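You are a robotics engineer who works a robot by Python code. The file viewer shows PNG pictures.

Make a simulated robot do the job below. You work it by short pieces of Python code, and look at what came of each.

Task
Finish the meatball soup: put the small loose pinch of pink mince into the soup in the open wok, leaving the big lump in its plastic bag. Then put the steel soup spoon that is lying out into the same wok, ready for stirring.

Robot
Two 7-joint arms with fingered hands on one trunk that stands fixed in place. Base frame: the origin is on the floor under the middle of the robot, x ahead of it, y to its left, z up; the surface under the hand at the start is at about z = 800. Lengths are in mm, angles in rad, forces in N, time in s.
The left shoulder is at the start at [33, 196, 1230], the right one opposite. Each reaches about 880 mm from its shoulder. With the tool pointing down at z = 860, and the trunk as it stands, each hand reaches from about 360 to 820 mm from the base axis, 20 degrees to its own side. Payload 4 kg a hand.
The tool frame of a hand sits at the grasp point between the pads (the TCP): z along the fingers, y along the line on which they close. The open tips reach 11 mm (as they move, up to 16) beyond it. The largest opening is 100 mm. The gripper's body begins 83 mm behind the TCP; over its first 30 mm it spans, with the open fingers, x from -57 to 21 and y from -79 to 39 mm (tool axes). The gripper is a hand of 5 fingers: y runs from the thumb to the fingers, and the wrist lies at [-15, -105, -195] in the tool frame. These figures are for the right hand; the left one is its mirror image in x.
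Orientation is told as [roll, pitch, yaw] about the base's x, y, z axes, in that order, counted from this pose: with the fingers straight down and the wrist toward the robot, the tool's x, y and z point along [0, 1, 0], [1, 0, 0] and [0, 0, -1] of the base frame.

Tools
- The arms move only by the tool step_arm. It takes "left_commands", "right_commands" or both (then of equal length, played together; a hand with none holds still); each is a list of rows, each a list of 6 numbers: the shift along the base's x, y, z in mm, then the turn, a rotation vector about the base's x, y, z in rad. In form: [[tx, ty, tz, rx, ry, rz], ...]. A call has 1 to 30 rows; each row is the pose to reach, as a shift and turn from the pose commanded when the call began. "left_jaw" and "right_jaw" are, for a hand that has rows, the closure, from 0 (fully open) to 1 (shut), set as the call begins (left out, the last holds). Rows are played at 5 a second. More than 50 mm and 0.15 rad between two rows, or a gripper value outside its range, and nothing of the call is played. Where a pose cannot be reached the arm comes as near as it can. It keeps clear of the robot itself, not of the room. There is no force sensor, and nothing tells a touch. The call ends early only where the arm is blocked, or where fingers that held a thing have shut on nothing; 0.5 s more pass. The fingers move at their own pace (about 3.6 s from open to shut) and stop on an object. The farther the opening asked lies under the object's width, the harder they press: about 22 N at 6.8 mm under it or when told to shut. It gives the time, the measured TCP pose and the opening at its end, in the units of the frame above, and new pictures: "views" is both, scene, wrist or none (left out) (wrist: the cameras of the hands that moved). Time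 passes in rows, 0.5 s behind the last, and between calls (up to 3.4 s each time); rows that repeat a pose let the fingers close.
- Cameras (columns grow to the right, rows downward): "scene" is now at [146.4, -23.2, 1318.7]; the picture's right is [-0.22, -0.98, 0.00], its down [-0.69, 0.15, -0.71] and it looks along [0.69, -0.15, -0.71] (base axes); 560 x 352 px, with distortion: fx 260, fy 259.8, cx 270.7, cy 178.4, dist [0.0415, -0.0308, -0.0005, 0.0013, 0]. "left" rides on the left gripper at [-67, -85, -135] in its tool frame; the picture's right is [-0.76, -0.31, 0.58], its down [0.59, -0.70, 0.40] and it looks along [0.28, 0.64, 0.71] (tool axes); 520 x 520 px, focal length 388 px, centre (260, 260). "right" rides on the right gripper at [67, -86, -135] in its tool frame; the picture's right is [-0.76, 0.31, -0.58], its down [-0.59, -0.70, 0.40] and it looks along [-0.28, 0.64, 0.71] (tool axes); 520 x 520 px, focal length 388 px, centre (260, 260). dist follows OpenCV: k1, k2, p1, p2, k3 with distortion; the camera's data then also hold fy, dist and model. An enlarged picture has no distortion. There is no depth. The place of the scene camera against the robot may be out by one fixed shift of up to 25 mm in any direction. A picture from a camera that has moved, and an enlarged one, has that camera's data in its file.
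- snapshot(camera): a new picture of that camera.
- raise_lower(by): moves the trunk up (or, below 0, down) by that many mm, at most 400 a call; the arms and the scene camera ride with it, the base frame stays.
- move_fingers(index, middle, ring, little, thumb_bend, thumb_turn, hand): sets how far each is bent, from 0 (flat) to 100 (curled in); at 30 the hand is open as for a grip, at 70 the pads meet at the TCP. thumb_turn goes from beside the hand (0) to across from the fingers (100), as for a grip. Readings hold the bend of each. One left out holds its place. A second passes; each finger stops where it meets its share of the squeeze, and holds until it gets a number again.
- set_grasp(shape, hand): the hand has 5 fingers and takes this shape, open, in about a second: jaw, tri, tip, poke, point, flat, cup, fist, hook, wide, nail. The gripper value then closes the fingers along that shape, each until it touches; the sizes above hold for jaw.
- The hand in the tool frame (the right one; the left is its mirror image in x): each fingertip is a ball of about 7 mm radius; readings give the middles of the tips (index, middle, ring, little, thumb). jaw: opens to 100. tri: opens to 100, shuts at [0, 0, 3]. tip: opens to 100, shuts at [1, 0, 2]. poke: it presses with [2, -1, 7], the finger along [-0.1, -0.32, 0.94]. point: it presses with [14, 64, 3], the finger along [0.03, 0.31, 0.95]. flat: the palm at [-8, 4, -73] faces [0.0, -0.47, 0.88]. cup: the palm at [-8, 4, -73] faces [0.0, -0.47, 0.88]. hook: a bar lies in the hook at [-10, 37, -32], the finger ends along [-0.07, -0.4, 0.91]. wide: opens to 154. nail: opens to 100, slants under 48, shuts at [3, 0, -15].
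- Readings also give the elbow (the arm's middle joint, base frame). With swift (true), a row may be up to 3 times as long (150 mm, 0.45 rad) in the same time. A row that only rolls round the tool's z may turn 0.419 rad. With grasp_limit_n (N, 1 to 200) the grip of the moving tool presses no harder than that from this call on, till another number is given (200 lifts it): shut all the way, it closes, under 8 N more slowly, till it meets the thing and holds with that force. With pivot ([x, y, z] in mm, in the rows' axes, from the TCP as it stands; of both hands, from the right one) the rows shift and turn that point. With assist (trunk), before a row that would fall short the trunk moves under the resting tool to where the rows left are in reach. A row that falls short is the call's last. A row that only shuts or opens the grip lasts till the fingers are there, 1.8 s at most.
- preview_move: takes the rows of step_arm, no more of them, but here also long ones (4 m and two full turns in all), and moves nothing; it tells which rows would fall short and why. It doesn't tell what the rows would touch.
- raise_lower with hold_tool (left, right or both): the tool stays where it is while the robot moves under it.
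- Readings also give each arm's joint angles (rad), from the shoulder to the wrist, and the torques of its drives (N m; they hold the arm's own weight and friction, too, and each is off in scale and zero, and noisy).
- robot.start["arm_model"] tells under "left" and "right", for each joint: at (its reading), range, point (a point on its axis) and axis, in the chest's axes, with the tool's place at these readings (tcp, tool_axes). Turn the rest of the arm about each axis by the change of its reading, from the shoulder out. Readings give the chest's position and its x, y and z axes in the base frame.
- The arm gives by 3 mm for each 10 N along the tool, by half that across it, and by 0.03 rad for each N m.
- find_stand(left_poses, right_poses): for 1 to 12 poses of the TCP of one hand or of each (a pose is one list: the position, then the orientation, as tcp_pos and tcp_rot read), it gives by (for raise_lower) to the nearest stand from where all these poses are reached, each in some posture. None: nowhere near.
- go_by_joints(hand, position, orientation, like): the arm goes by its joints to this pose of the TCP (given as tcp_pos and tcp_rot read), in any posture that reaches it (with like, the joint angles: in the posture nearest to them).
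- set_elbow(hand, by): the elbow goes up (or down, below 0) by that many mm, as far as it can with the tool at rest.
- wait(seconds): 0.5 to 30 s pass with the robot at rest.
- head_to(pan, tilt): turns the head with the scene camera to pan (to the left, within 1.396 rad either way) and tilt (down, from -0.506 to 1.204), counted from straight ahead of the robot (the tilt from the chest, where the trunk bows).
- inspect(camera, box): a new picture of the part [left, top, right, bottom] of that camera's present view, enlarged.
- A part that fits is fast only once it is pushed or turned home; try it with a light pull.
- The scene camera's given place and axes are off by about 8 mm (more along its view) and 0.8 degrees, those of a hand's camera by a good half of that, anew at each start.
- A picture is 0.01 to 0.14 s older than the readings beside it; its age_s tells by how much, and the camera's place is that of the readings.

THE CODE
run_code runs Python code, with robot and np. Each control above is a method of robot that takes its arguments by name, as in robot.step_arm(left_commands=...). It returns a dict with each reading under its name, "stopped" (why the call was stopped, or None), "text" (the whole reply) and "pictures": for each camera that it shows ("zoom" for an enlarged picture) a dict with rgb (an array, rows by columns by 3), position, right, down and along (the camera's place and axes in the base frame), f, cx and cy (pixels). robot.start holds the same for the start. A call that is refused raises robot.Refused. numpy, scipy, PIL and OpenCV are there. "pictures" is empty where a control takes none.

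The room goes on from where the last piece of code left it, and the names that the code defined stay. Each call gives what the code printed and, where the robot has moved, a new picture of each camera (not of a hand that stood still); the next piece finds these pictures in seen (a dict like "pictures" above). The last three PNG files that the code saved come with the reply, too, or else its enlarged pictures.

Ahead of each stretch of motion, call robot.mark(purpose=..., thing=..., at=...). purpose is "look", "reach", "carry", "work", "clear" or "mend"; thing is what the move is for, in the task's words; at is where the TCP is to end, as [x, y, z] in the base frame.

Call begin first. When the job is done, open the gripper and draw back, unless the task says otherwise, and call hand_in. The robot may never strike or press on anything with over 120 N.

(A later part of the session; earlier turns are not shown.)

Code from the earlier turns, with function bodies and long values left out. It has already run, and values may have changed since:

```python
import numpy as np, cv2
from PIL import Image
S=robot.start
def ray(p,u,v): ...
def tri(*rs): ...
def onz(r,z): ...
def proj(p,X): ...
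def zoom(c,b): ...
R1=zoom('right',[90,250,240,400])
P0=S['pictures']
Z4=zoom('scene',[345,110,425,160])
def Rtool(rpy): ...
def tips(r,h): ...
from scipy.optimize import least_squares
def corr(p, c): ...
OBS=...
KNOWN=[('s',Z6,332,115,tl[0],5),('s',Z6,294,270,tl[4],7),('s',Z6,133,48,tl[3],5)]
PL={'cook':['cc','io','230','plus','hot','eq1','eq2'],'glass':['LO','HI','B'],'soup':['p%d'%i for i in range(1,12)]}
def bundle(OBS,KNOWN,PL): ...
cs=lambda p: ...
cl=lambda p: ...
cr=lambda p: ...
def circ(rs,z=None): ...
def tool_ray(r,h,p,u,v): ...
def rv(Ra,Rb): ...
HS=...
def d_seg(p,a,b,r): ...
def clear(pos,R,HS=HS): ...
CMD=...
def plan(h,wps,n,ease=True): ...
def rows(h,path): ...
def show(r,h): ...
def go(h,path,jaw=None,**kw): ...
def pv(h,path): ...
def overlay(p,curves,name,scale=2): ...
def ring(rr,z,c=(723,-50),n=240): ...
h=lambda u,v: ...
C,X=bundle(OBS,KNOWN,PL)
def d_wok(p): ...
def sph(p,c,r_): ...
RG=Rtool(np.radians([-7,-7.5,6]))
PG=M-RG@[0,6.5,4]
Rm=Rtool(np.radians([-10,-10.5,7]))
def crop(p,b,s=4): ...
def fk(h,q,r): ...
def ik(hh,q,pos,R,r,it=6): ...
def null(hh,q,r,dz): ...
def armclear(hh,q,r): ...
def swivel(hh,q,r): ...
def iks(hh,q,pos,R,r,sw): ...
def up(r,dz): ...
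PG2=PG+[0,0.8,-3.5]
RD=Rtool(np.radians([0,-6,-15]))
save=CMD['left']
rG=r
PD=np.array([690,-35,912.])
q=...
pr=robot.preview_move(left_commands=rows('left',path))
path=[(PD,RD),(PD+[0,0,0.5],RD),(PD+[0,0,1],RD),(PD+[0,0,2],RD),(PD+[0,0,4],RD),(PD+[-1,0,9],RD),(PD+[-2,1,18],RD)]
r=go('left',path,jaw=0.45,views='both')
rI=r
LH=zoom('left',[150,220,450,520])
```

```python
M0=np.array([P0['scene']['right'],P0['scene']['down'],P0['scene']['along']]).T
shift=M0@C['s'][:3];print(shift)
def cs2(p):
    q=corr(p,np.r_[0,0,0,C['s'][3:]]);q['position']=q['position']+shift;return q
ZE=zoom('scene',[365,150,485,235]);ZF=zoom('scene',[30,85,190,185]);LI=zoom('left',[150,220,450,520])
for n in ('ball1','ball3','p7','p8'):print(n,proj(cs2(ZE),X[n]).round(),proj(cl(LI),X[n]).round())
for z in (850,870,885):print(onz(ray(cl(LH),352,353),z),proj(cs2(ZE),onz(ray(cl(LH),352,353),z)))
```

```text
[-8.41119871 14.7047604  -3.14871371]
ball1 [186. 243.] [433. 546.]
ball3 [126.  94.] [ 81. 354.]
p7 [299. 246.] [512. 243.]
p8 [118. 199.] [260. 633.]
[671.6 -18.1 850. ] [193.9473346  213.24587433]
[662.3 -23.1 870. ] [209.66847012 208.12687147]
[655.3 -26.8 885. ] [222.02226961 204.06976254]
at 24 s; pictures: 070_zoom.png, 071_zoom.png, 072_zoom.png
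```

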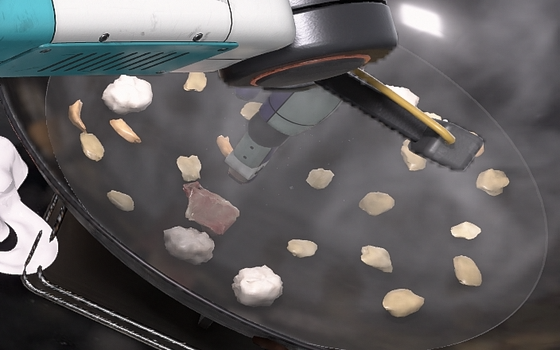

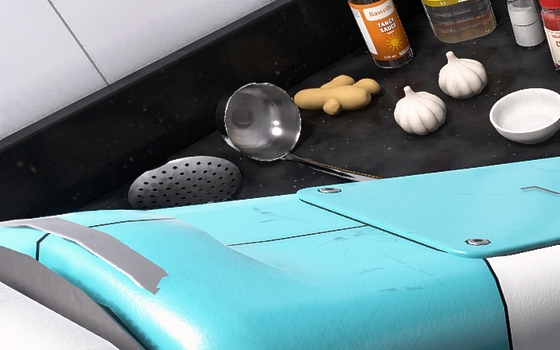

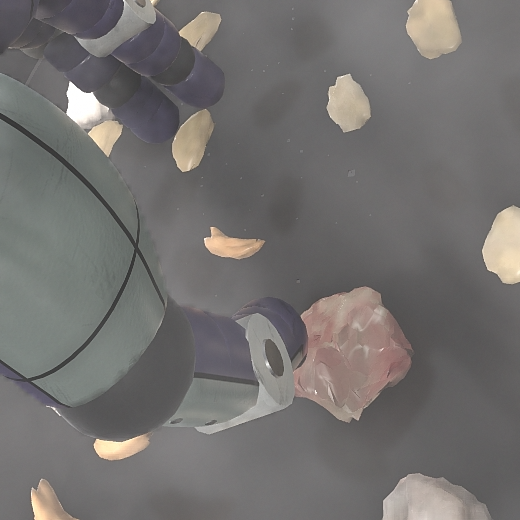

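```python
PH=np.array([460,210,1250.]);RH=Rtool([0,0,0])
robot.mark(purpose='clear',thing='small loose pinch of pink mince',at=[460,210,1250])
path=plan('left',[(np.array([660,-15,1030]),RD),(PH,RH)],14)
q=np.array(rI['left_joint angles']);o=[]
for p,R in path:
    q=ik('left',q,p,R,rI);a=armclear('left',q,rI);o.append(min(a['lidhandle'],clear(p,R)['wok']));print(p.round(),clear(p,R)['wok'],a)
print(armclear('left',q,S))
pr=robot.preview_move(left_commands=rows('left',path));print(pr['text'])
if pr['text'].startswith('every row') and min(o)>40:
    r=go('left',path,jaw=0.0,views='both');rJ=r
    ZG=zoom('scene',[365,150,485,235])
```

```text
[684. -32. 948.] 84 {'lidhandle': 148, 'wokhandle': 135, 'wok': 109, 'elbow': [331.0, 211.0, 1215.0], 'q6': np.float64(-0.73)}
[678. -28. 975.] 102 {'lidhandle': 147, 'wokhandle': 156, 'wok': 131, 'elbow': [334.0, 232.0, 1224.0], 'q6': np.float64(-0.81)}
[ 669.  -22. 1007.] 110 {'lidhandle': 150, 'wokhandle': 182, 'wok': 157, 'elbow': [336.0, 254.0, 1236.0], 'q6': np.float64(-0.9)}
[ 657.  -12. 1038.] 117 {'lidhandle': 157, 'wokhandle': 209, 'wok': 184, 'elbow': [335.0, 276.0, 1247.0], 'q6': np.float64(-0.98)}
[ 641.    1. 1069.] 126 {'lidhandle': 167, 'wokhandle': 240, 'wok': 214, 'elbow': [334.0, 297.0, 1260.0], 'q6': np.float64(-1.09)}
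[ 623.   18. 1101.] 142 {'lidhandle': 180, 'wokhandle': 274, 'wok': 246, 'elbow': [330.0, 320.0, 1273.0], 'q6': np.float64(-1.19)}
[ 603.   39. 1133.] 165 {'lidhandle': 196, 'wokhandle': 309, 'wok': 280, 'elbow': [323.0, 343.0, 1287.0], 'q6': np.float64(-1.28)}
[ 580.   64. 1162.] 192 {'lidhandle': 214, 'wokhandle': 344, 'wok': 313, 'elbow': [313.0, 368.0, 1301.0], 'q6': np.float64(-1.37)}
[ 557.   91. 1188.] 219 {'lidhandle': 235, 'wokhandle': 377, 'wok': 345, 'elbow': [299.0, 393.0, 1314.0], 'q6': np.float64(-1.44)}
[ 533.  120. 1209.] 242 {'lidhandle': 256, 'wokhandle': 408, 'wok': 376, 'elbow': [281.0, 418.0, 1325.0], 'q6': np.float64(-1.49)}
[ 510.  148. 1226.] 265 {'lidhandle': 277, 'wokhandle': 436, 'wok': 403, 'elbow': [261.0, 441.0, 1334.0], 'q6': np.float64(-1.53)}
[ 489.  174. 1238.] 285 {'lidhandle': 297, 'wokhandle': 459, 'wok': 425, 'elbow': [239.0, 462.0, 1341.0], 'q6': np.float64(-1.55)}
[ 472.  195. 1246.] 302 {'lidhandle': 314, 'wokhandle': 477, 'wok': 443, 'elbow': [219.0, 478.0, 1346.0], 'q6': np.float64(-1.56)}
[ 460.  210. 1250.] 313 {'lidhandle': 324, 'wokhandle': 489, 'wok': 455, 'elbow': [203.0, 488.0, 1350.0], 'q6': np.float64(-1.56)}
{'lidhandle': 183, 'wokhandle': 382, 'wok': 323, 'elbow': [214.0, 489.0, 1207.0], 'q6': np.float64(-1.56)}
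every row is in reach
left fingertips at the last pose, as now bent (base frame): [[495.0, 202.0, 1245.0], [494.0, 219.0, 1245.0], [443.0, 235.0, 1290.0], [444.0, 244.0, 1298.0], [425.0, 211.0, 1246.0]]
stopped None t 27.6
  tcp_pos [460.3, 208.5, 1250.1]
  tcp_rot [0.001, -0.002, 0.001]
  width 99.9
  bend [30.0, 30.0, 94.0, 96.0, 28.0, 98.0]
  fingertips [[-9.4, 56.1, 0.1], [7.7, 55.8, 3.6], [24.4, -17.5, -40.9], [33.1, -15.8, -49.3], [0.2, -58.5, 3.2]]
  joint angles [1.412, 1.087, -1.107, 2.243, 1.122, -1.573, 1.068]
  joint torques [11.79, 2.34, 7.29, 0.36, -0.51, 0.48, -0.15]
  elbow [203.2, 488.0, 1350.0]
  chest [3.0, -1.1, 1366.3]
  cmd [ 460.  210. 1250.]
at 28 s; pictures: scene, left, 075_zoom.png
```

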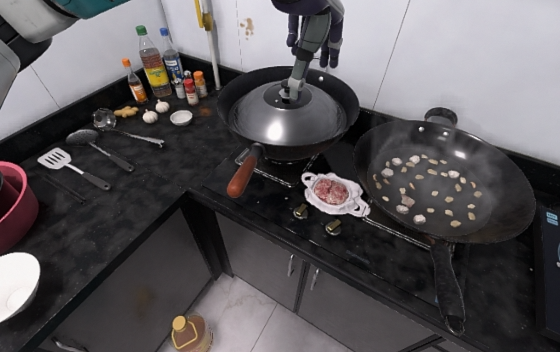

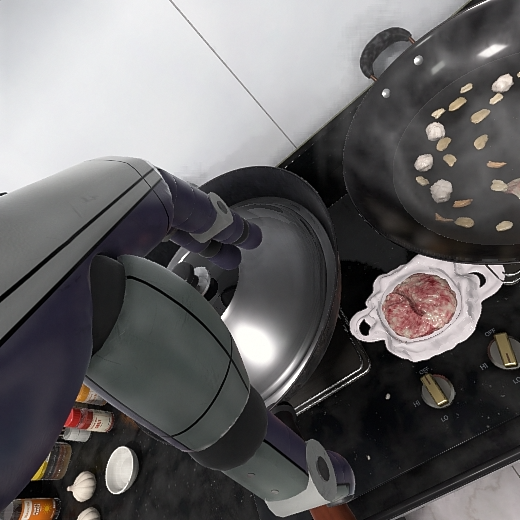

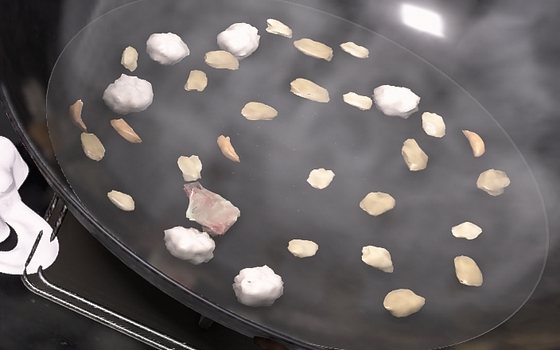

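```python
LJ=zoom('left',[430,140,520,230])
robot.mark(purpose='reach',thing='steel soup spoon',at=[670,-410,845])
r=robot.head_to(pan=-0.3,tilt=0.76);SK1=r['pictures']['scene']
u=proj(cs2(SK1),[670,-452,860]);ZH=zoom('scene',[int(u[0]-36),int(u[1]-22),int(u[0]+36),int(u[1]+23)])
r=robot.raise_lower(by=-135);rK=r
show(r,'left');show(r,'right')
r=robot.set_grasp(shape='nail',hand='right');rK=r;show(r,'right')
SK=robot.snapshot(camera='scene')['pictures']['scene']
u=proj(cs2(SK),[670,-452,860]);ZI=zoom('scene',[int(u[0]-38),int(u[1]-24),int(u[0]+38),int(u[1]+24)])
u=proj(cs2(SK),[662,-23,875]);ZJ=zoom('scene',[int(u[0]-38),int(u[1]-24),int(u[0]+38),int(u[1]+24)])
RK=robot.snapshot(camera='right')['pictures']['right']
u=proj(cr(RK),[670,-452,860]);R5=zoom('right',[int(u[0]-80),int(u[1]-80),int(u[0]+80),int(u[1]+80)])
Image.fromarray(np.vstack([ZH['rgb'],ZI['rgb']])).save('a.png')
Image.fromarray(np.vstack([np.pad(LJ['rgb'],((0,0),(0,40),(0,0))),ZJ['rgb']])).save('b.png')
Image.fromarray(R5['rgb']).save('c.png')
```

```text
stopped None t 31.3
  tcp_pos [459.1, 209.1, 1114.9]
  tcp_rot [0.001, -0.002, 0.001]
  width 99.9
  bend [30.0, 30.0, 94.0, 96.0, 28.0, 98.0]
  fingertips [[-9.4, 56.1, 0.1], [7.7, 55.8, 3.6], [24.4, -17.5, -40.9], [33.1, -15.8, -49.3], [0.2, -58.5, 3.2]]
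  joint angles [1.134, 0.99, -0.721, 2.283, 1.045, -1.763, 0.99]
  joint torques [12.13, 3.14, 6.14, 0.64, -0.61, 0.57, -0.07]
  elbow [227.9, 473.9, 1157.7]
  chest [14.7, 0.6, 1232.1]
stopped None t 31.3
  tcp_pos [473.3, -406.3, 1181.5]
  tcp_rot [0.003, 0.0, 0.001]
  width 100.1
  bend [30.0, 30.0, 30.0, 30.0, 30.0, 98.0]
  fingertips [[6.0, 54.3, 0.4], [-11.6, 57.1, 4.2], [-28.4, 56.8, 0.0], [-42.9, 52.4, -22.0], [-0.3, -58.5, 2.4]]
  joint angles [0.908, 1.271, -0.257, 1.923, 1.285, -1.644, 0.414]
  joint torques [9.78, 9.84, 6.81, 1.15, -0.28, 0.81, -0.01]
  elbow [135.7, -524.2, 1183.2]
  chest [14.7, 0.6, 1232.1]
stopped None t 32.2
  tcp_pos [473.5, -406.5, 1180.7]
  tcp_rot [0.001, 0.002, 0.001]
  width 99.7
  bend [30.0, 90.0, 91.0, 92.0, 29.0, 98.0]
  fingertips [[1.3, 55.4, 0.0], [-8.6, -9.4, -30.2], [-23.9, -15.6, -34.7], [-35.6, -14.1, -42.0], [-0.3, -58.5, 2.4]]
  joint angles [0.908, 1.271, -0.257, 1.923, 1.285, -1.644, 0.414]
  joint torques [10.2, 9.79, 6.96, 1.3, -0.2, 0.67, -0.08]
  elbow [134.8, -520.2, 1181.2]
  chest [15.0, 0.6, 1232.0]
at 32 s; pictures: scene, right, left, a.png, b.png, c.png
```

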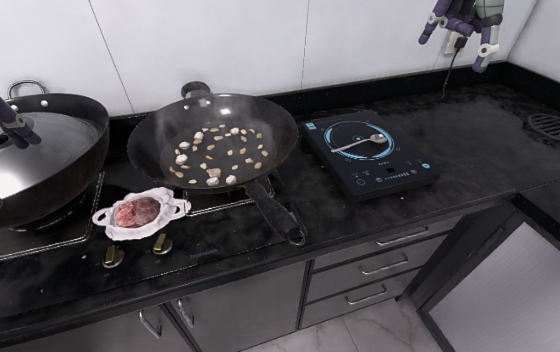

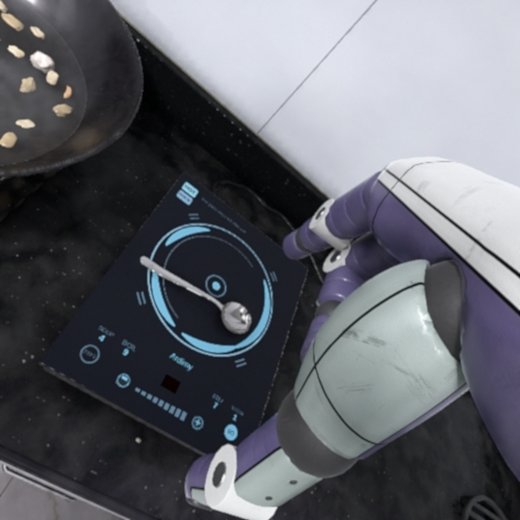

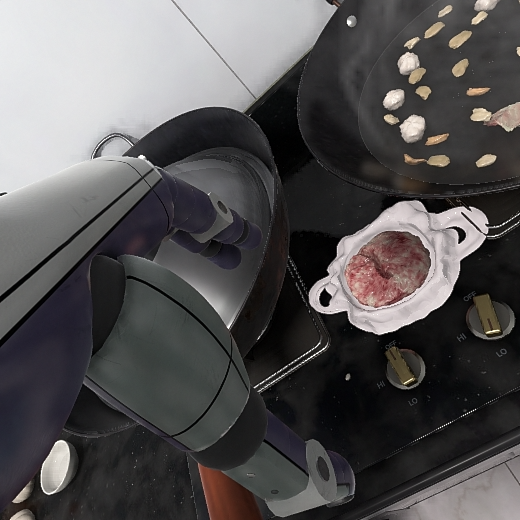

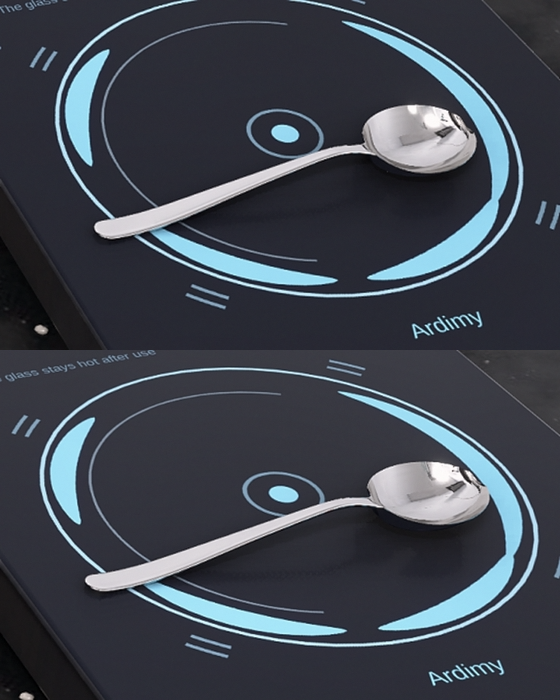

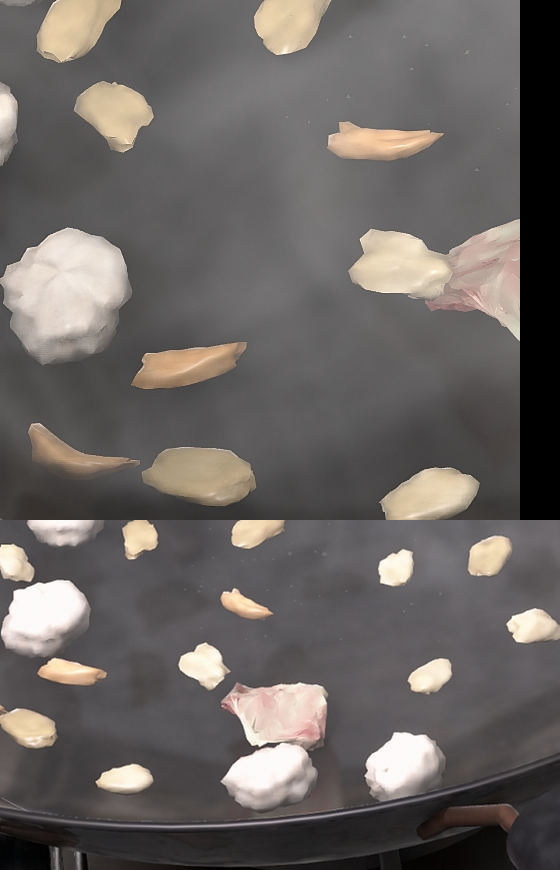

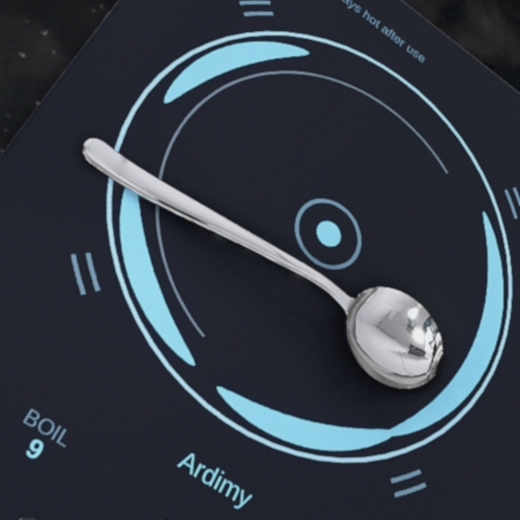

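```python
print('mince corner',tri(ray(cl(LJ),428,303),ray(cs2(ZJ),222,182),ray(cs2(ZG),184,186)))
print('p9',tri(ray(cl(LJ),398,265),ray(cs2(ZJ),204,145),ray(cs2(ZG),190,167)),X['p9'])
print('mince',tri(ray(cl(LH),352,353),ray(cs2(ZJ),283,193),ray(cs2(ZG),212,210)))
print('cc',tri(ray(cr(R5),329,233.5),ray(cr(R1),303,221)),tri(ray(cr(R5),329,233.5),ray(cr(R1),303,221),ray(cs2(ZH),284.5,133.5),ray(cs2(ZI),283.5,144)))
def align(p,uv,P):
    q=dict(p);q['position']=p['position']+(P-onz(ray(p,*uv),P[2]));return q
cc=X['cc']
views=[align(cr(R5),(329,233.5),cc),align(cr(R1),(303,221),cc),align(cs2(ZH),(284.5,133.5),cc),align(cs2(ZI),(283.5,144),cc)]
def ortho(p,z,x0=630,x1=720,y0=-350,y1=-560,s=5):
    ys=np.arange(y0,y1,-1/s);xs=np.arange(x1,x0,-1/s);Y,X_=np.meshgrid(ys,xs)
    Q=np.stack([X_,Y,np.full_like(Y,z)],-1)-p['position'];d=Q@p['along']
    return cv2.remap(np.ascontiguousarray(p['rgb']),(p['f']*(Q@p['right'])/d+p['cx']).astype('f4'),(p['f']*(Q@p['down'])/d+p['cy']).astype('f4'),cv2.INTER_CUBIC)
ims=[ortho(p,cc[2]) for p in views]
Image.fromarray(np.vstack([i[50:380] for i in ims])).save('a.png')
lines=[]
for im in ims:
    m=(im[...,0]>110)&(im[...,2].astype(int)-im[...,0]<35);L=[]
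    for c in range(75,720,10):
        rr=np.nonzero(m[120:330,c])[0]+120
        if len(rr)>10:L.append([720-(rr[0]+rr[-1])/10,-350-c/5,(rr[-1]-rr[0])/5])
    lines.append(np.array(L))
for y in range(-370,-490,-10):
    def f(v):
        o=[]
        for p,L in zip(views,lines):
            P=np.array([v[0],y,v[1]]);g=p['position']+(P-p['position'])*(cc[2]-p['position'][2])/(v[1]-p['position'][2])
            o.append(g[0]-np.interp(-g[1],-L[:,1],L[:,0]))
        return o
    o=least_squares(f,[670,856]);print(y,o.x.round(1),o.fun.round(1),np.interp(-y,-lines[1][:,1],lines[1][:,2]).round(1))
```

```text
mince corner (array([670.9,  -3.4, 870.8]), [0.2, 0.5, 0.6])
p9 (array([673.6,  -0.7, 887. ]), [0.2, 0.8, 0.8]) [676.57682518  -0.22063692 884.26965863]
mince (array([662.3, -23.5, 868.5]), [1.0, 1.1, 1.3])
cc (array([ 691.4, -468.7,  875.1]), [0.6, 0.6]) (array([ 707.7, -475.8,  847.2]), [2.6, 1.6, 1.3, 0.5])
-370 [666.1 857.6] [ 0.2 -0.8  0.8 -0.2] 11.9
-380 [670.  850.9] [ 0.4  0.4 -1.   0.2] 12.1
-390 [666.2 859. ] [ 0.9 -0.4 -2.5  2.1] 11.1
-400 [669.3 854.7] [ 0.3  0.  -0.3  0. ] 11.1
-410 [668.3 858.2] [ 0.1 -0.  -0.1  0.1] 16.7
-420 [669.  859.6] [ 0.3 -0.1 -0.1  0. ] 9.5
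-430 [669.1 861.7] [ 0.2 -0.1 -0.1  0. ] 8.5
-440 [669.3 863.7] [ 0.3 -0.1 -0.2  0. ] 7.8
-450 [669.3 865.9] [ 0.2 -0.2 -0.  -0.1] 7.3
-460 [669.4 867.7] [ 0.2 -0.1 -0.3  0.1] 6.5
-470 [669.6 869. ] [ 0.3 -0.1 -0.2  0. ] 6.0
-480 [669.3 869.6] [ 0.3 -0.2 -0.  -0. ] 5.7
at 32 s; pictures: a.png
```

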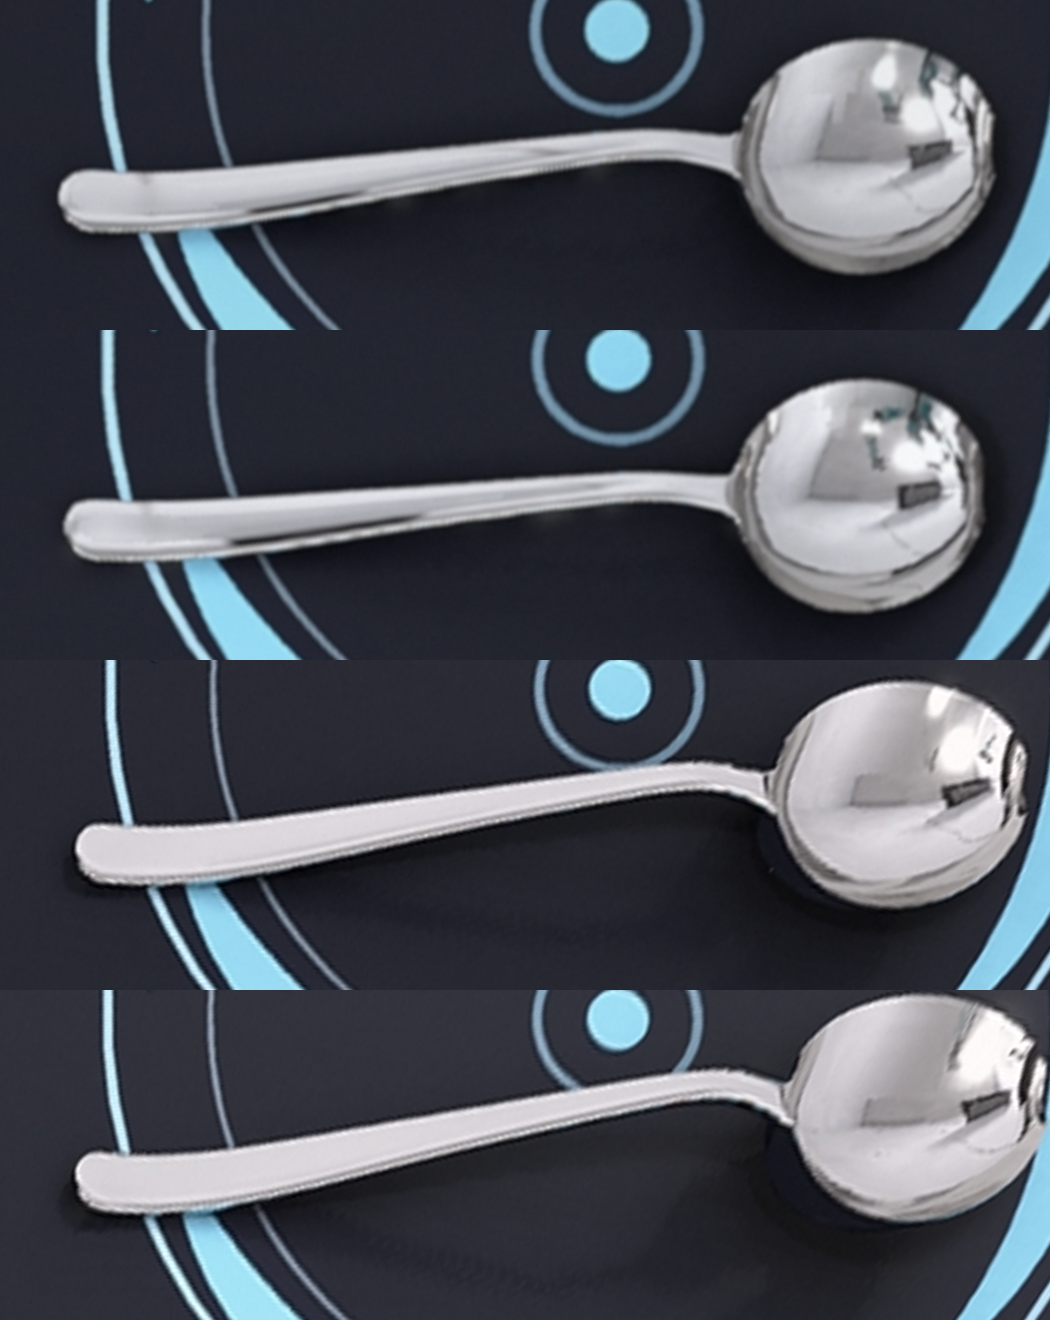

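```python
CMD['right']=(np.array(rK['right_tcp_pos']),Rtool(rK['right_tcp_rot']))
CMD['left']=(np.array(rK['left_tcp_pos']),Rtool(rK['left_tcp_rot']))
RS=Rtool(np.radians([-10,0,0]))
G=np.array([669.2,-430,861.7]);PS=G-RS@[3,0,-15]
robot.mark(purpose='reach',thing='steel soup spoon',at=[float(a) for a in PS.round()])
path=plan('right',[(PS+[-25,3,130],RS),(PS+[0,0,48],RS)],15)
q=np.array(rK['right_joint angles']);o=[]
for p,R in path+[(PS,RS)]:
    q=ik('right',q,p,R,rK);a=armclear('right',q,rK);o.append(min(a['wokhandle'],a['wok']))
print(o,a)
pr=robot.preview_move(right_commands=rows('right',path+[(PS,RS)]));print(pr['text'])
if pr['text'].startswith('every row') and min(o)>40:
    r=go('right',path,jaw=0.78,views='both');rL=r
    R6=zoom('right',[130,220,370,460]);print(tips(r,'right'))
    u=proj(cs2(r['pictures']['scene']),G+[0,0,25]);ZK=zoom('scene',[int(u[0]-45),int(u[1]-30),int(u[0]+45),int(u[1]+26)])
```

```text
[334, 331, 327, 323, 316, 310, 300, 276, 251, 229, 209, 192, 179, 169, 163, 146] {'lidhandle': 581, 'wokhandle': 230, 'wok': 146, 'elbow': [246.0, -407.0, 1061.0], 'q6': np.float64(-0.93)}
every row is in reach
right fingertips at the last pose, as now bent (base frame): [[724.0, -435.0, 847.0], [658.0, -439.0, 878.0], [653.0, -453.0, 886.0], [654.0, -463.0, 895.0], [611.0, -436.0, 844.0]]
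stopped None t 35.7
  tcp_pos [669.3, -437.4, 894.7]
  tcp_rot [-0.174, 0.001, 0.0]
  width 22.3
  bend [72.0, 91.0, 94.0, 96.0, 48.0, 100.0]
  fingertips [[2.4, 19.4, -14.1], [-8.5, -10.2, -32.4], [-23.4, -16.5, -40.5], [-34.3, -15.9, -47.3], [1.6, -19.5, -14.9]]
  joint angles [0.883, 0.75, -0.604, 1.124, 0.714, -1.047, 0.07]
  joint torques [16.65, 8.29, 6.09, 5.03, -0.21, 0.79, -0.01]
  elbow [247.7, -414.1, 1074.6]
  chest [15.0, 0.7, 1232.0]
  cmd [ 669.2 -435.6  895.4]
[[ 688.71346189 -432.59520076  908.15218947]
 [ 659.13338741 -440.16245561  928.09249657]
 [ 652.84394778 -453.43516899  938.65602008]
 [ 653.45253185 -462.99334207  947.23978107]
 [ 649.81440776 -433.24462222  909.11750778]]
at 36 s; pictures: scene, right, 090_zoom.png, 091_zoom.png
```

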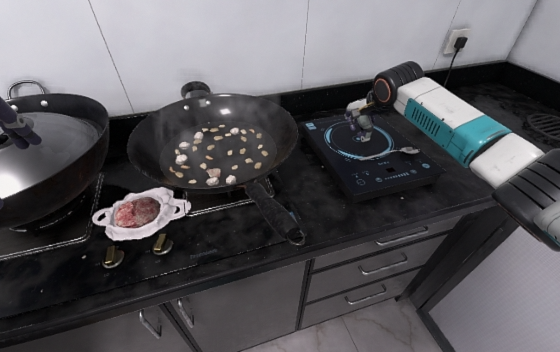

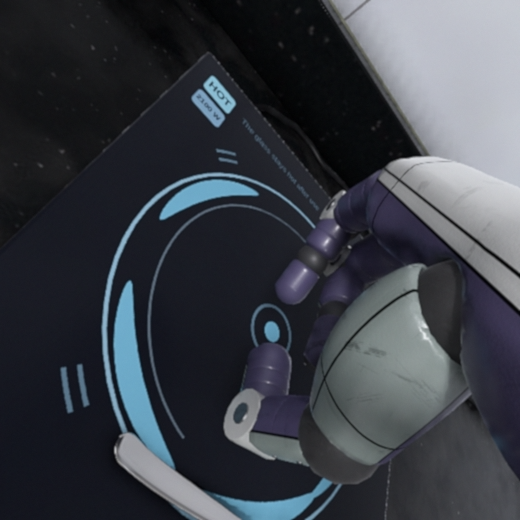

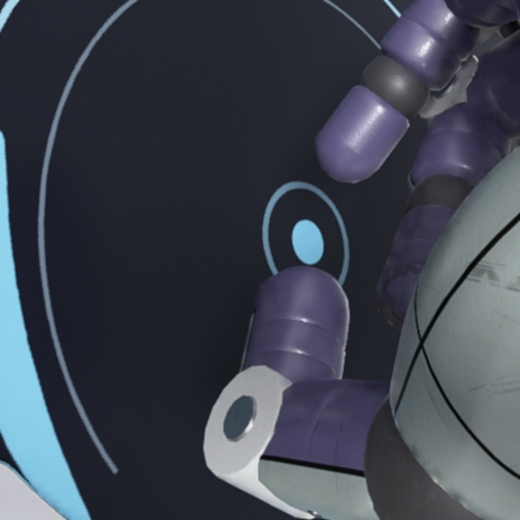

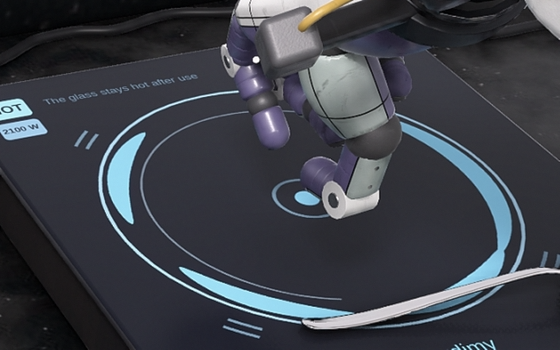

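```python
ZL=zoom('scene',[335,120,435,183]);R7=robot.snapshot(camera='right')['pictures']['right'];ZM=zoom('scene',[295,100,455,200])
ZN=zoom('scene',[355,132,425,176])
print('cc',tri(ray(cr(R6),307.5,242),ray(cr(R5),329,233.5),ray(cr(R1),303,221)),tri(ray(cr(R6),307.5,242),ray(cs2(ZK),307,198)))
Image.fromarray(np.vstack([ZL['rgb'],ZM['rgb']])).save('a.png');Image.fromarray(ZN['rgb']).save('b.png');overlay(cr(R7),[(tips(rL,'right'),(255,0,0)),([X[k] for k in PL['cook']],(0,255,0))],'c.png')
```

```text
cc (array([ 702.5, -473.3,  856.7]), [0.5, 1.6, 1.3]) (array([ 711.2, -480.4,  844.9]), [1.4, 1.4])
at 36 s; pictures: a.png, b.png, c.png
```

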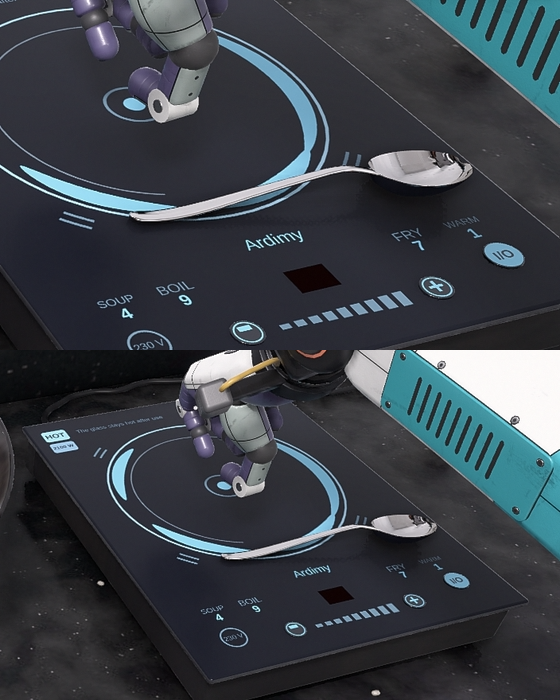

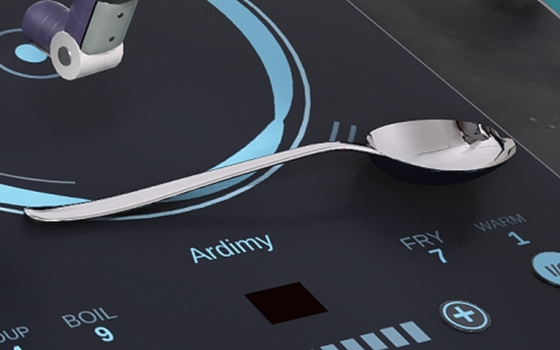

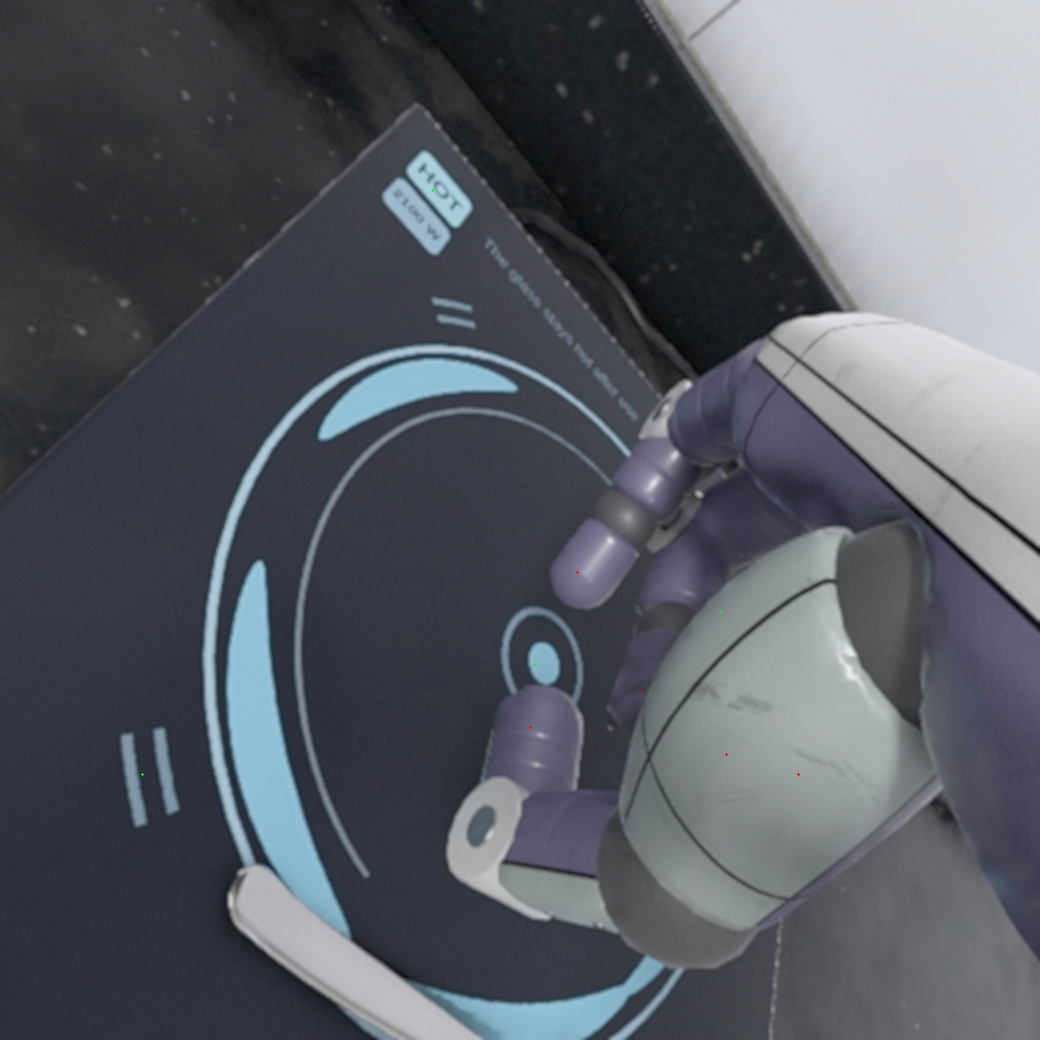

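```python
OBS['cc']+=[('r',R6,307.5,242),('r',R5,329,233.5)]
OBS['hot'].append(('r',R7,*h(439,188)))
OBS['eq1']+=[('r',R7,*h(149,775)),('r',R5,86,273.5)]
OBS['tipA']=[('r',R7,*h(320,439)),('r',R5,165,102),('r',R1,150,105),('s',Z4,74,83)]
OBS['arc']=[('r',R7,*h(367,876)),('r',R5,204,337),('r',R1,179,323),('s',Z4,295,285)]
PL['cook']+=['tipA','arc']
C,X=bundle(OBS,KNOWN,PL);shift=M0@C['s'][:3]
cc=X['cc'];zg=cc[2]
v=align(cs2(ZL),(133,104),cc);vn=align(cs2(ZN),(28,52),cc);vk=align(cs2(ZK),(308,198),cc);vi=align(cs2(ZI),(283.5,144),cc)
print('end',onz(ray(vn,25,212),zg+3),onz(ray(vk,303,321),zg+3),onz(ray(cr(R7),*h(233,883)),zg+3))
print('neck top',onz(ray(vn,338,146),zg+18.7),'bowl',onz(ray(vn,441,145),zg+14),'neck',onz(ray(vn,372,150),zg+15))
print('old end',onz(ray(vi,85,232),zg+3),'neck top',onz(ray(vi,348,151),zg+18.7),'bowl',onz(ray(vi,428,139),zg+14))
print('line',[onz(ray(cr(R7),*h(*q)),zg+z) for q,z in [((275,920),2),((360,985),4),((440,1035),7)]])
print('line',[onz(ray(vn,*q),zg+z) for q,z in [((60,214),2),((130,199),5),((200,180),10),((270,160),15.5)]])
```

```text
cost 1404.2904918908287 112
[[ -7.7054   5.4012 -12.2991  -0.0108  -0.0061  -0.0121]
 [  1.064    8.1527  -3.7372  -0.0003  -0.0088  -0.0136]
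 [  5.2792   1.3234  -3.2393  -0.0001  -0.006   -0.0083]]
mince [539.6  52.9 810.5] [2.1 1.1 1.7]
LO [475.7 129.6 803.9] [2.2 1.3 1.8]
HI [506.7 151.2 803.9] [2.2 1.3 1.8]
B [465.8  58.6 804. ] [2.  1.2 1.8]
ball1 [608.4 -15.7 881.4] [2.  1.1 1.8]
ball3 [719.4  52.8 877.3] [2.4 1.2 2.1]
ball4 [820.9  -1.4 874.9] [3.  1.3 2.6]
ball5 [ 812.4 -108.5  879.3] [1.7 1.2 1. ]
o1 [ 795.6 -158.9  881. ] [1.8 1.2 1.4]
p1 [ 764.1 -172.8  881.3] [1.7 1.2 1.2]
p2 [ 798.5 -133.   881.3] [1.7 1.2 1. ]
p3 [ 762.1 -125.4  880.9] [1.7 1.1 1. ]
p4 [ 709.5 -161.7  882.6] [1.7 1.1 1.1]
p5 [846.9 -75.1 881.8] [1.7 1.2 1. ]
p6 [706.4 -75.7 882. ] [1.8 1.1 1.3]
p7 [641.7 -76.1 882.4] [1.8 1.1 1.2]
p8 [618.9  30.4 882.3] [1.9 1.1 1.2]
p9 [670.8  -0.7 881.9] [1.9 1.1 1.3]
p10 [653.7  60.7 882.1] [2.  1.1 1.2]
p11 [746.4 -28.3 881.4] [1.9 1.2 1.3]
riv2 [914.6 -48.4 930. ] [2.  1.4 1.4]
cc [ 703.1 -475.4  858.7] [2.  1.2 1.2]
io [ 534.1 -580.5  858.8] [2.1 1.5 1.3]
230 [ 527.2 -381.5  858.6] [1.9 1.3 1.2]
plus [ 523.2 -533.   858.7] [2.1 1.4 1.3]
hot [ 821.2 -363.1  858.6] [1.9 1.2 1.2]
eq1 [ 620.6 -395.2  858.3] [1.9 1.2 1.2]
eq2 [ 782.2 -553.2  858.6] [2.2 1.4 1.3]
speck [493.3  43.9 804. ] [2.1 1.2 1.8]
speck2 [509.2  20.6 804. ] [2.1 1.2 1.8]
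riv1 [902.8  17.9 929.2] [1.8 1.4 1. ]
tipA [ 707.7 -382.8  861.2] [1.9 1.2 1.2]
arc [ 626.6 -449.1  858.4] [1.9 1.2 1.2]
end [ 614.4 -422.5  861.7] [ 616.2 -422.   861.7] [ 611.7 -419.9  861.7]
neck top [ 600.3 -533.7  877.4] bowl [ 595.4 -574.5  872.7] neck [ 598.7 -548.   873.7]
old end [ 668.1 -365.9  861.7] neck top [ 669.3 -480.2  877.4] bowl [ 673.  -521.1  872.7]
line [array([ 610. , -432.3,  860.7]), array([ 607.3, -455.8,  862.7]), array([ 606.1, -478. ,  865.7])]
line [array([ 611. , -434.6,  860.7]), array([ 608.5, -460. ,  863.7]), array([ 605.9, -484.8,  868.7]), array([ 603.3, -509.3,  874.2])]
at 36 s; pictures: none, as the robot has not moved
```

```python
OBS['tipA'][-1]=('s',Z4,52,187)
C,X=bundle(OBS,KNOWN,PL);shift=M0@C['s'][:3]
cc=X['cc'];zg=cc[2]
v=align(cs2(ZL),(133,104),cc);vn=align(cs2(ZN),(28,52),cc);vk=align(cs2(ZK),(308,198),cc);vi=align(cs2(ZI),(283.5,144),cc)
print('end',onz(ray(vn,25,212),zg+3),onz(ray(vk,303,321),zg+3),onz(ray(cr(R7),*h(233,883)),zg+3))
print('neck top',onz(ray(vn,338,146),zg+18.7),'bowl',onz(ray(vn,441,145),zg+14),'neck',onz(ray(vn,372,150),zg+15))
print('old end',onz(ray(vi,85,232),zg+3),'neck top',onz(ray(vi,348,151),zg+18.7),'bowl',onz(ray(vi,428,139),zg+14))
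print('line',[onz(ray(cr(R7),*h(*q)),zg+z) for q,z in [((275,920),2),((360,985),4),((440,1035),7)]])
print('line',[onz(ray(vn,*q),zg+z) for q,z in [((60,214),2),((130,199),5),((200,180),10),((270,160),15.5)]])
```

```text
cost 53.747241085448245 112
[[-12.205    8.7174  -4.2181   0.0016  -0.0032  -0.0005]
 [ -0.788    0.3045  -1.6992  -0.0014  -0.009   -0.0026]
 [  0.7232  -0.5605   0.5847  -0.0023  -0.0023   0.001 ]]
mince [545.   53.1 816. ] [2.1 1.1 1.6]
LO [482.1 129.6 809.6] [2.2 1.3 1.8]
HI [513.1 150.8 809.7] [2.2 1.3 1.8]
B [471.5  59.3 809.7] [2.  1.2 1.8]
ball1 [614.1 -15.9 883.6] [2.  1.1 1.7]
ball3 [724.2  51.2 881.7] [2.4 1.2 2. ]
ball4 [822.1  -3.5 881.8] [2.9 1.3 2.4]
ball5 [ 815.1 -109.6  882.5] [1.7 1.2 1. ]
o1 [ 797.2 -159.5  885.1] [1.8 1.2 1.4]
p1 [ 766. -173.  885.] [1.7 1.2 1.1]
p2 [ 801.1 -133.8  884.5] [1.7 1.2 0.9]
p3 [ 764.9 -126.   884.2] [1.7 1.1 1. ]
p4 [ 712.1 -161.7  886.1] [1.7 1.1 1.1]
p5 [849.8 -76.7 885.2] [1.7 1.2 0.9]
p6 [710.4 -76.3 885.4] [1.8 1.1 1.3]
p7 [646.1 -76.3 885.5] [1.8 1.1 1.2]
p8 [624.6  29.9 885.4] [1.9 1.1 1.2]
p9 [675.9  -1.5 885.2] [1.9 1.1 1.2]
p10 [659.6  59.8 885.4] [2.  1.1 1.2]
p11 [750.7 -29.5 885. ] [1.9 1.2 1.3]
riv2 [915.7 -51.4 934.5] [2.  1.4 1.4]
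cc [ 705.8 -473.9  853.6] [2.  1.2 1.2]
io [ 536.7 -577.6  853.8] [2.1 1.5 1.3]
230 [ 531.8 -378.5  853.7] [1.9 1.3 1.2]
plus [ 526.3 -530.   853.7] [2.1 1.4 1.2]
hot [ 826.3 -362.5  853.6] [1.9 1.2 1.2]
eq1 [ 623.5 -392.5  853.6] [1.9 1.2 1.2]
eq2 [ 786.5 -554.   853.7] [2.2 1.4 1.3]
speck [498.7  44.5 809.7] [2.1 1.2 1.8]
speck2 [514.3  21.2 809.7] [2.1 1.1 1.8]
riv1 [907.   15.  932.8] [1.8 1.4 1. ]
tipA [ 711.5 -380.8  853.6] [1.9 1.2 1.2]
arc [ 629.  -446.4  853.6] [1.9 1.2 1.2]
end [ 615.9 -418.8  856.6] [ 617.8 -418.4  856.6] [ 614.2 -417.1  856.6]
neck top [ 600.  -529.9  872.3] bowl [ 594.5 -570.7  867.6] neck [ 598.3 -544.2  868.6]
old end [ 671.5 -363.2  856.6] neck top [ 671.1 -478.1  872.3] bowl [ 674.4 -519.3  867.6]
line [array([ 612.4, -429.4,  855.6]), array([ 609.4, -452.8,  857.6]), array([ 608. , -474.9,  860.6])]
line [array([ 612.3, -430.8,  855.6]), array([ 609.4, -456.2,  858.6]), array([ 606.4, -481. ,  863.6]), array([ 603.4, -505.6,  869.1])]
at 36 s; pictures: none, as the robot has not moved
```

```python
RS=Rtool(np.radians([-10,0,-7]))
G=np.array([607.3,-476,862.5]);TP=np.array([2.3,0,-14.6]);PS=G-RS@TP
robot.mark(purpose='reach',thing='steel soup spoon',at=[float(a) for a in PS.round()])
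path=plan('right',[(PS+[14,9,37],RS),(PS+[0,0,20],RS)],6)
pr=robot.preview_move(right_commands=rows('right',path+[(PS,RS)]));print(pr['text'])
r=go('right',path,views='both');rM=r
R8=zoom('right',[90,200,390,500]);print(tips(r,'right'))
ZO=zoom('scene',[345,120,435,176])
d=np.array([-0.122,-0.9925,0]);E=np.array([614.5,-417.5,zg])
prof=lambda s:np.interp(s,[0,17,37,57,77,97,117,128],[3,1.7,4.5,8.6,12.7,16.7,18.7,15])
line=[E+d*s+[0,0,prof(s)] for s in range(0,128,2)]
overlay(cr(R8),[(line,(255,0,0)),(tips(r,'right')[[0,4]],(0,255,0)),([G],(0,255,0))],'a.png');overlay(cs2(ZO),[(line,(255,0,0)),(tips(r,'right')[[0,4]],(0,255,0)),([X[k] for k in PL['cook']],(255,255,0))],'b.png')
```

```text
every row is in reach
right fingertips at the last pose, as now bent (base frame): [[626.0, -478.0, 862.0], [595.0, -482.0, 881.0], [587.0, -495.0, 893.0], [587.0, -504.0, 901.0], [588.0, -474.0, 863.0]]
stopped None t 37.5
  tcp_pos [605.5, -479.2, 868.4]
  tcp_rot [-0.176, -0.001, -0.119]
  width 22.3
  bend [72.0, 91.0, 94.0, 96.0, 48.0, 100.0]
  fingertips [[2.4, 19.4, -14.1], [-8.5, -10.2, -32.4], [-23.4, -16.5, -40.5], [-34.3, -15.9, -47.3], [1.6, -19.5, -14.9]]
  joint angles [0.677, 0.918, -0.562, 1.319, 0.7, -1.014, 0.265]
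  joint torques [14.83, 10.53, 6.98, 3.94, -0.16, 0.59, -0.07]
  elbow [184.2, -457.1, 1066.3]
  chest [15.1, 0.7, 1232.0]
  cmd [ 606.7 -480.8  868.5]
[[ 625.32304406 -476.70399375  881.88135293]
 [ 595.01895933 -480.66172079  901.77755472]
 [ 587.17979018 -493.07038814  912.3550025 ]
 [ 586.63430451 -502.61410829  920.95906265]
 [ 586.62037003 -472.72869128  882.77016825]]
at 37 s; pictures: scene, right, a.png, b.png
```

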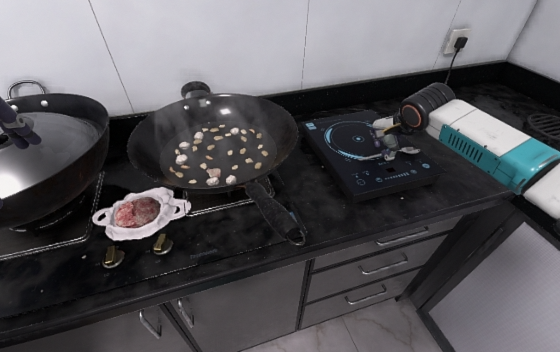

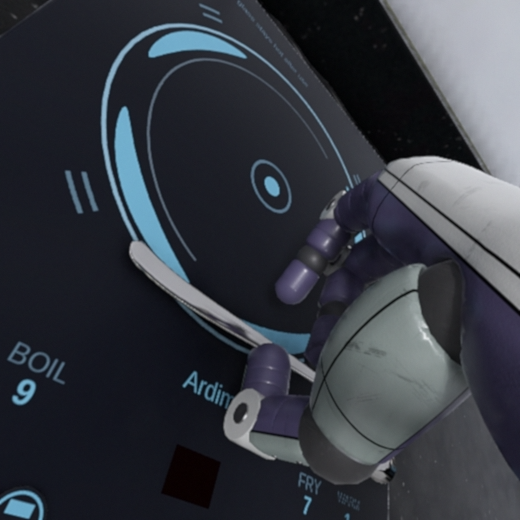

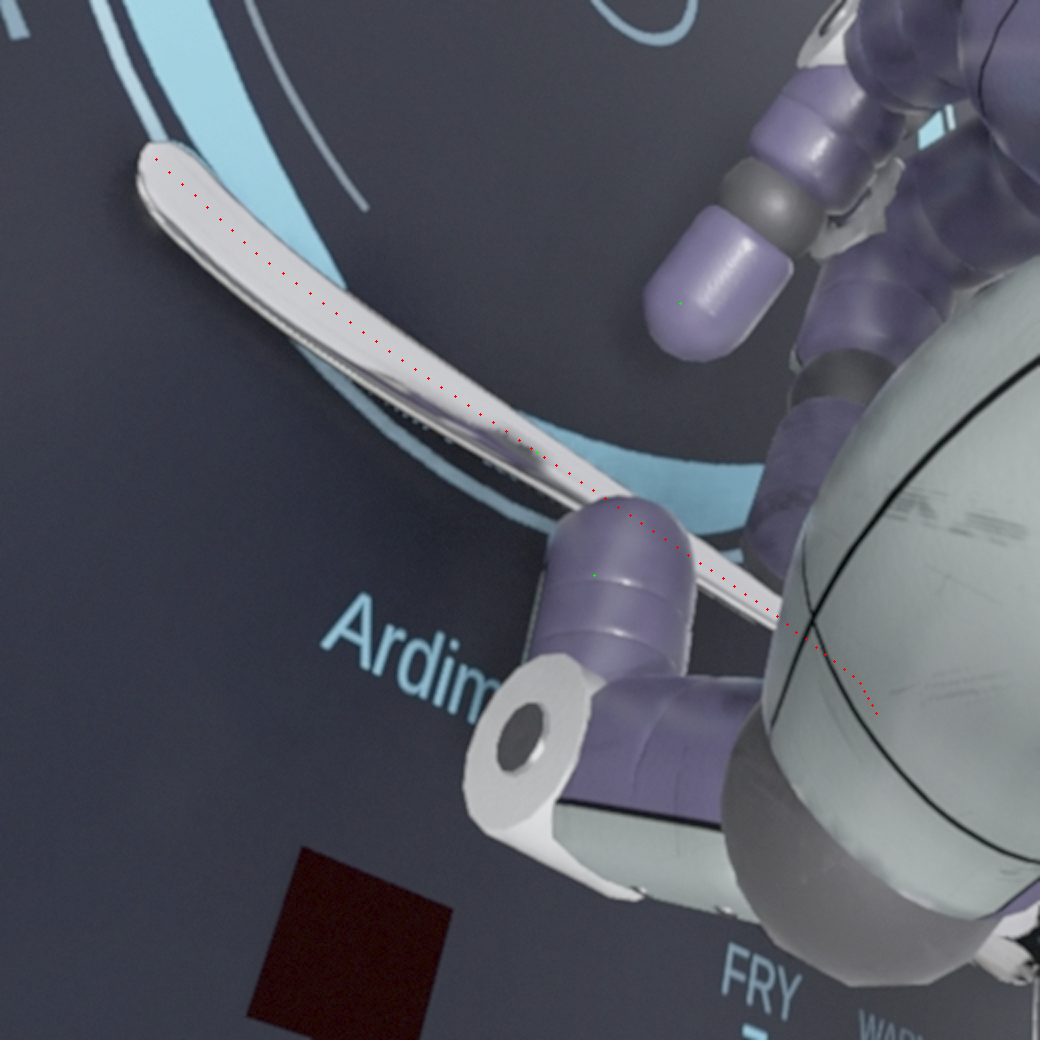

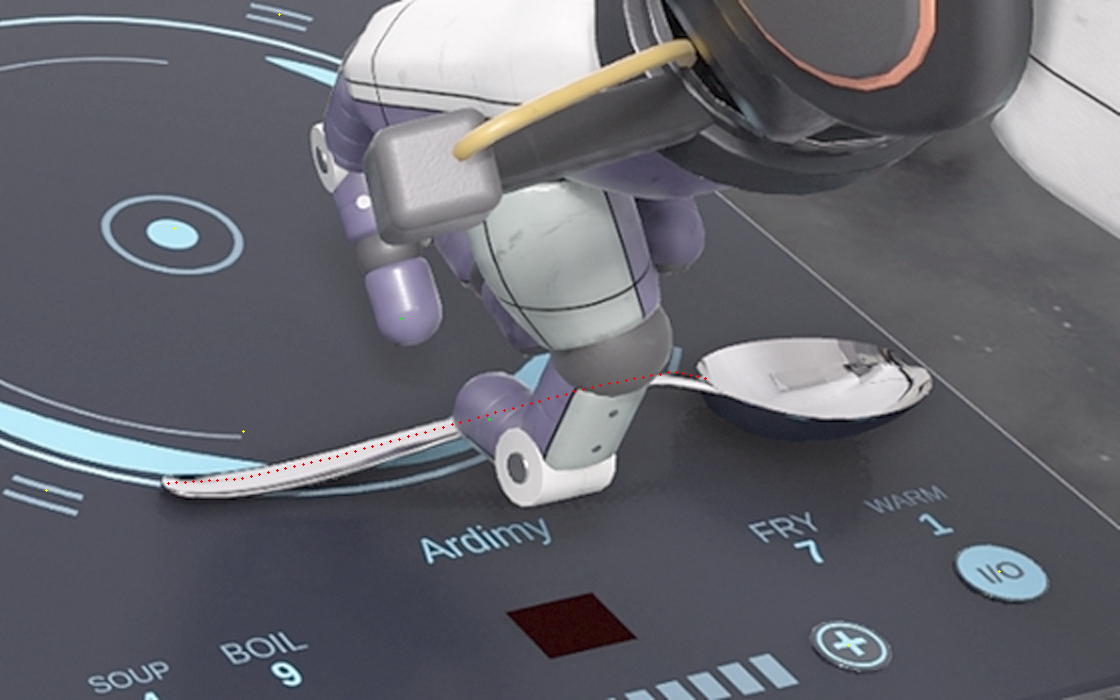

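```python
vo=align(cs2(ZO),h(172,234),cc)
Rn=Rtool(rM['right_tcp_rot']);pn=np.array(rM['right_tcp_pos'])
for n,a,b in [('knuckle',(521,737),(519,467)),('index',(698,305),(408,312)),('thumb',(620,565),(493,410)),('end',(143,160),(162,483))]:
    P,e=tri(ray(cr(R8),*h(*a)),ray(vo,*h(*b)));print(n,P,e,(Rn.T@(P-pn)).round(1))
for n,a,xx in [('knuckle',(521,737),11),('index',(698,305),2.4),('thumb',(620,565),1.6)]:
    o,dd=tool_ray(rM,'right',cr(R8),*h(*a));print(n,(o+dd*(xx-o[0])/dd[0]).round(1))
ZP=zoom('scene',[368,134,408,166]);R9=zoom('right',[210,250,370,460])
```

```text
knuckle [ 565.3 -463.   890. ] [0.4, 0.4] [  7.3 -41.8 -23.3]
index [ 619.2 -471.9  890.6] [0.1, 0.1] [  4.9  12.8 -23.4]
thumb [ 587.4 -473.1  886.4] [0.3, 0.3] [  0.7 -18.7 -18.4]
end [ 612.  -414.9  860.5] [0.9, 0.9] [65.  -1.2 -3.5]
knuckle [ 11.  -44.1 -29.4]
index [  2.4  16.8 -18.9]
thumb [  1.6 -19.4 -19.6]
at 37 s; pictures: 102_zoom.png, 103_zoom.png
```

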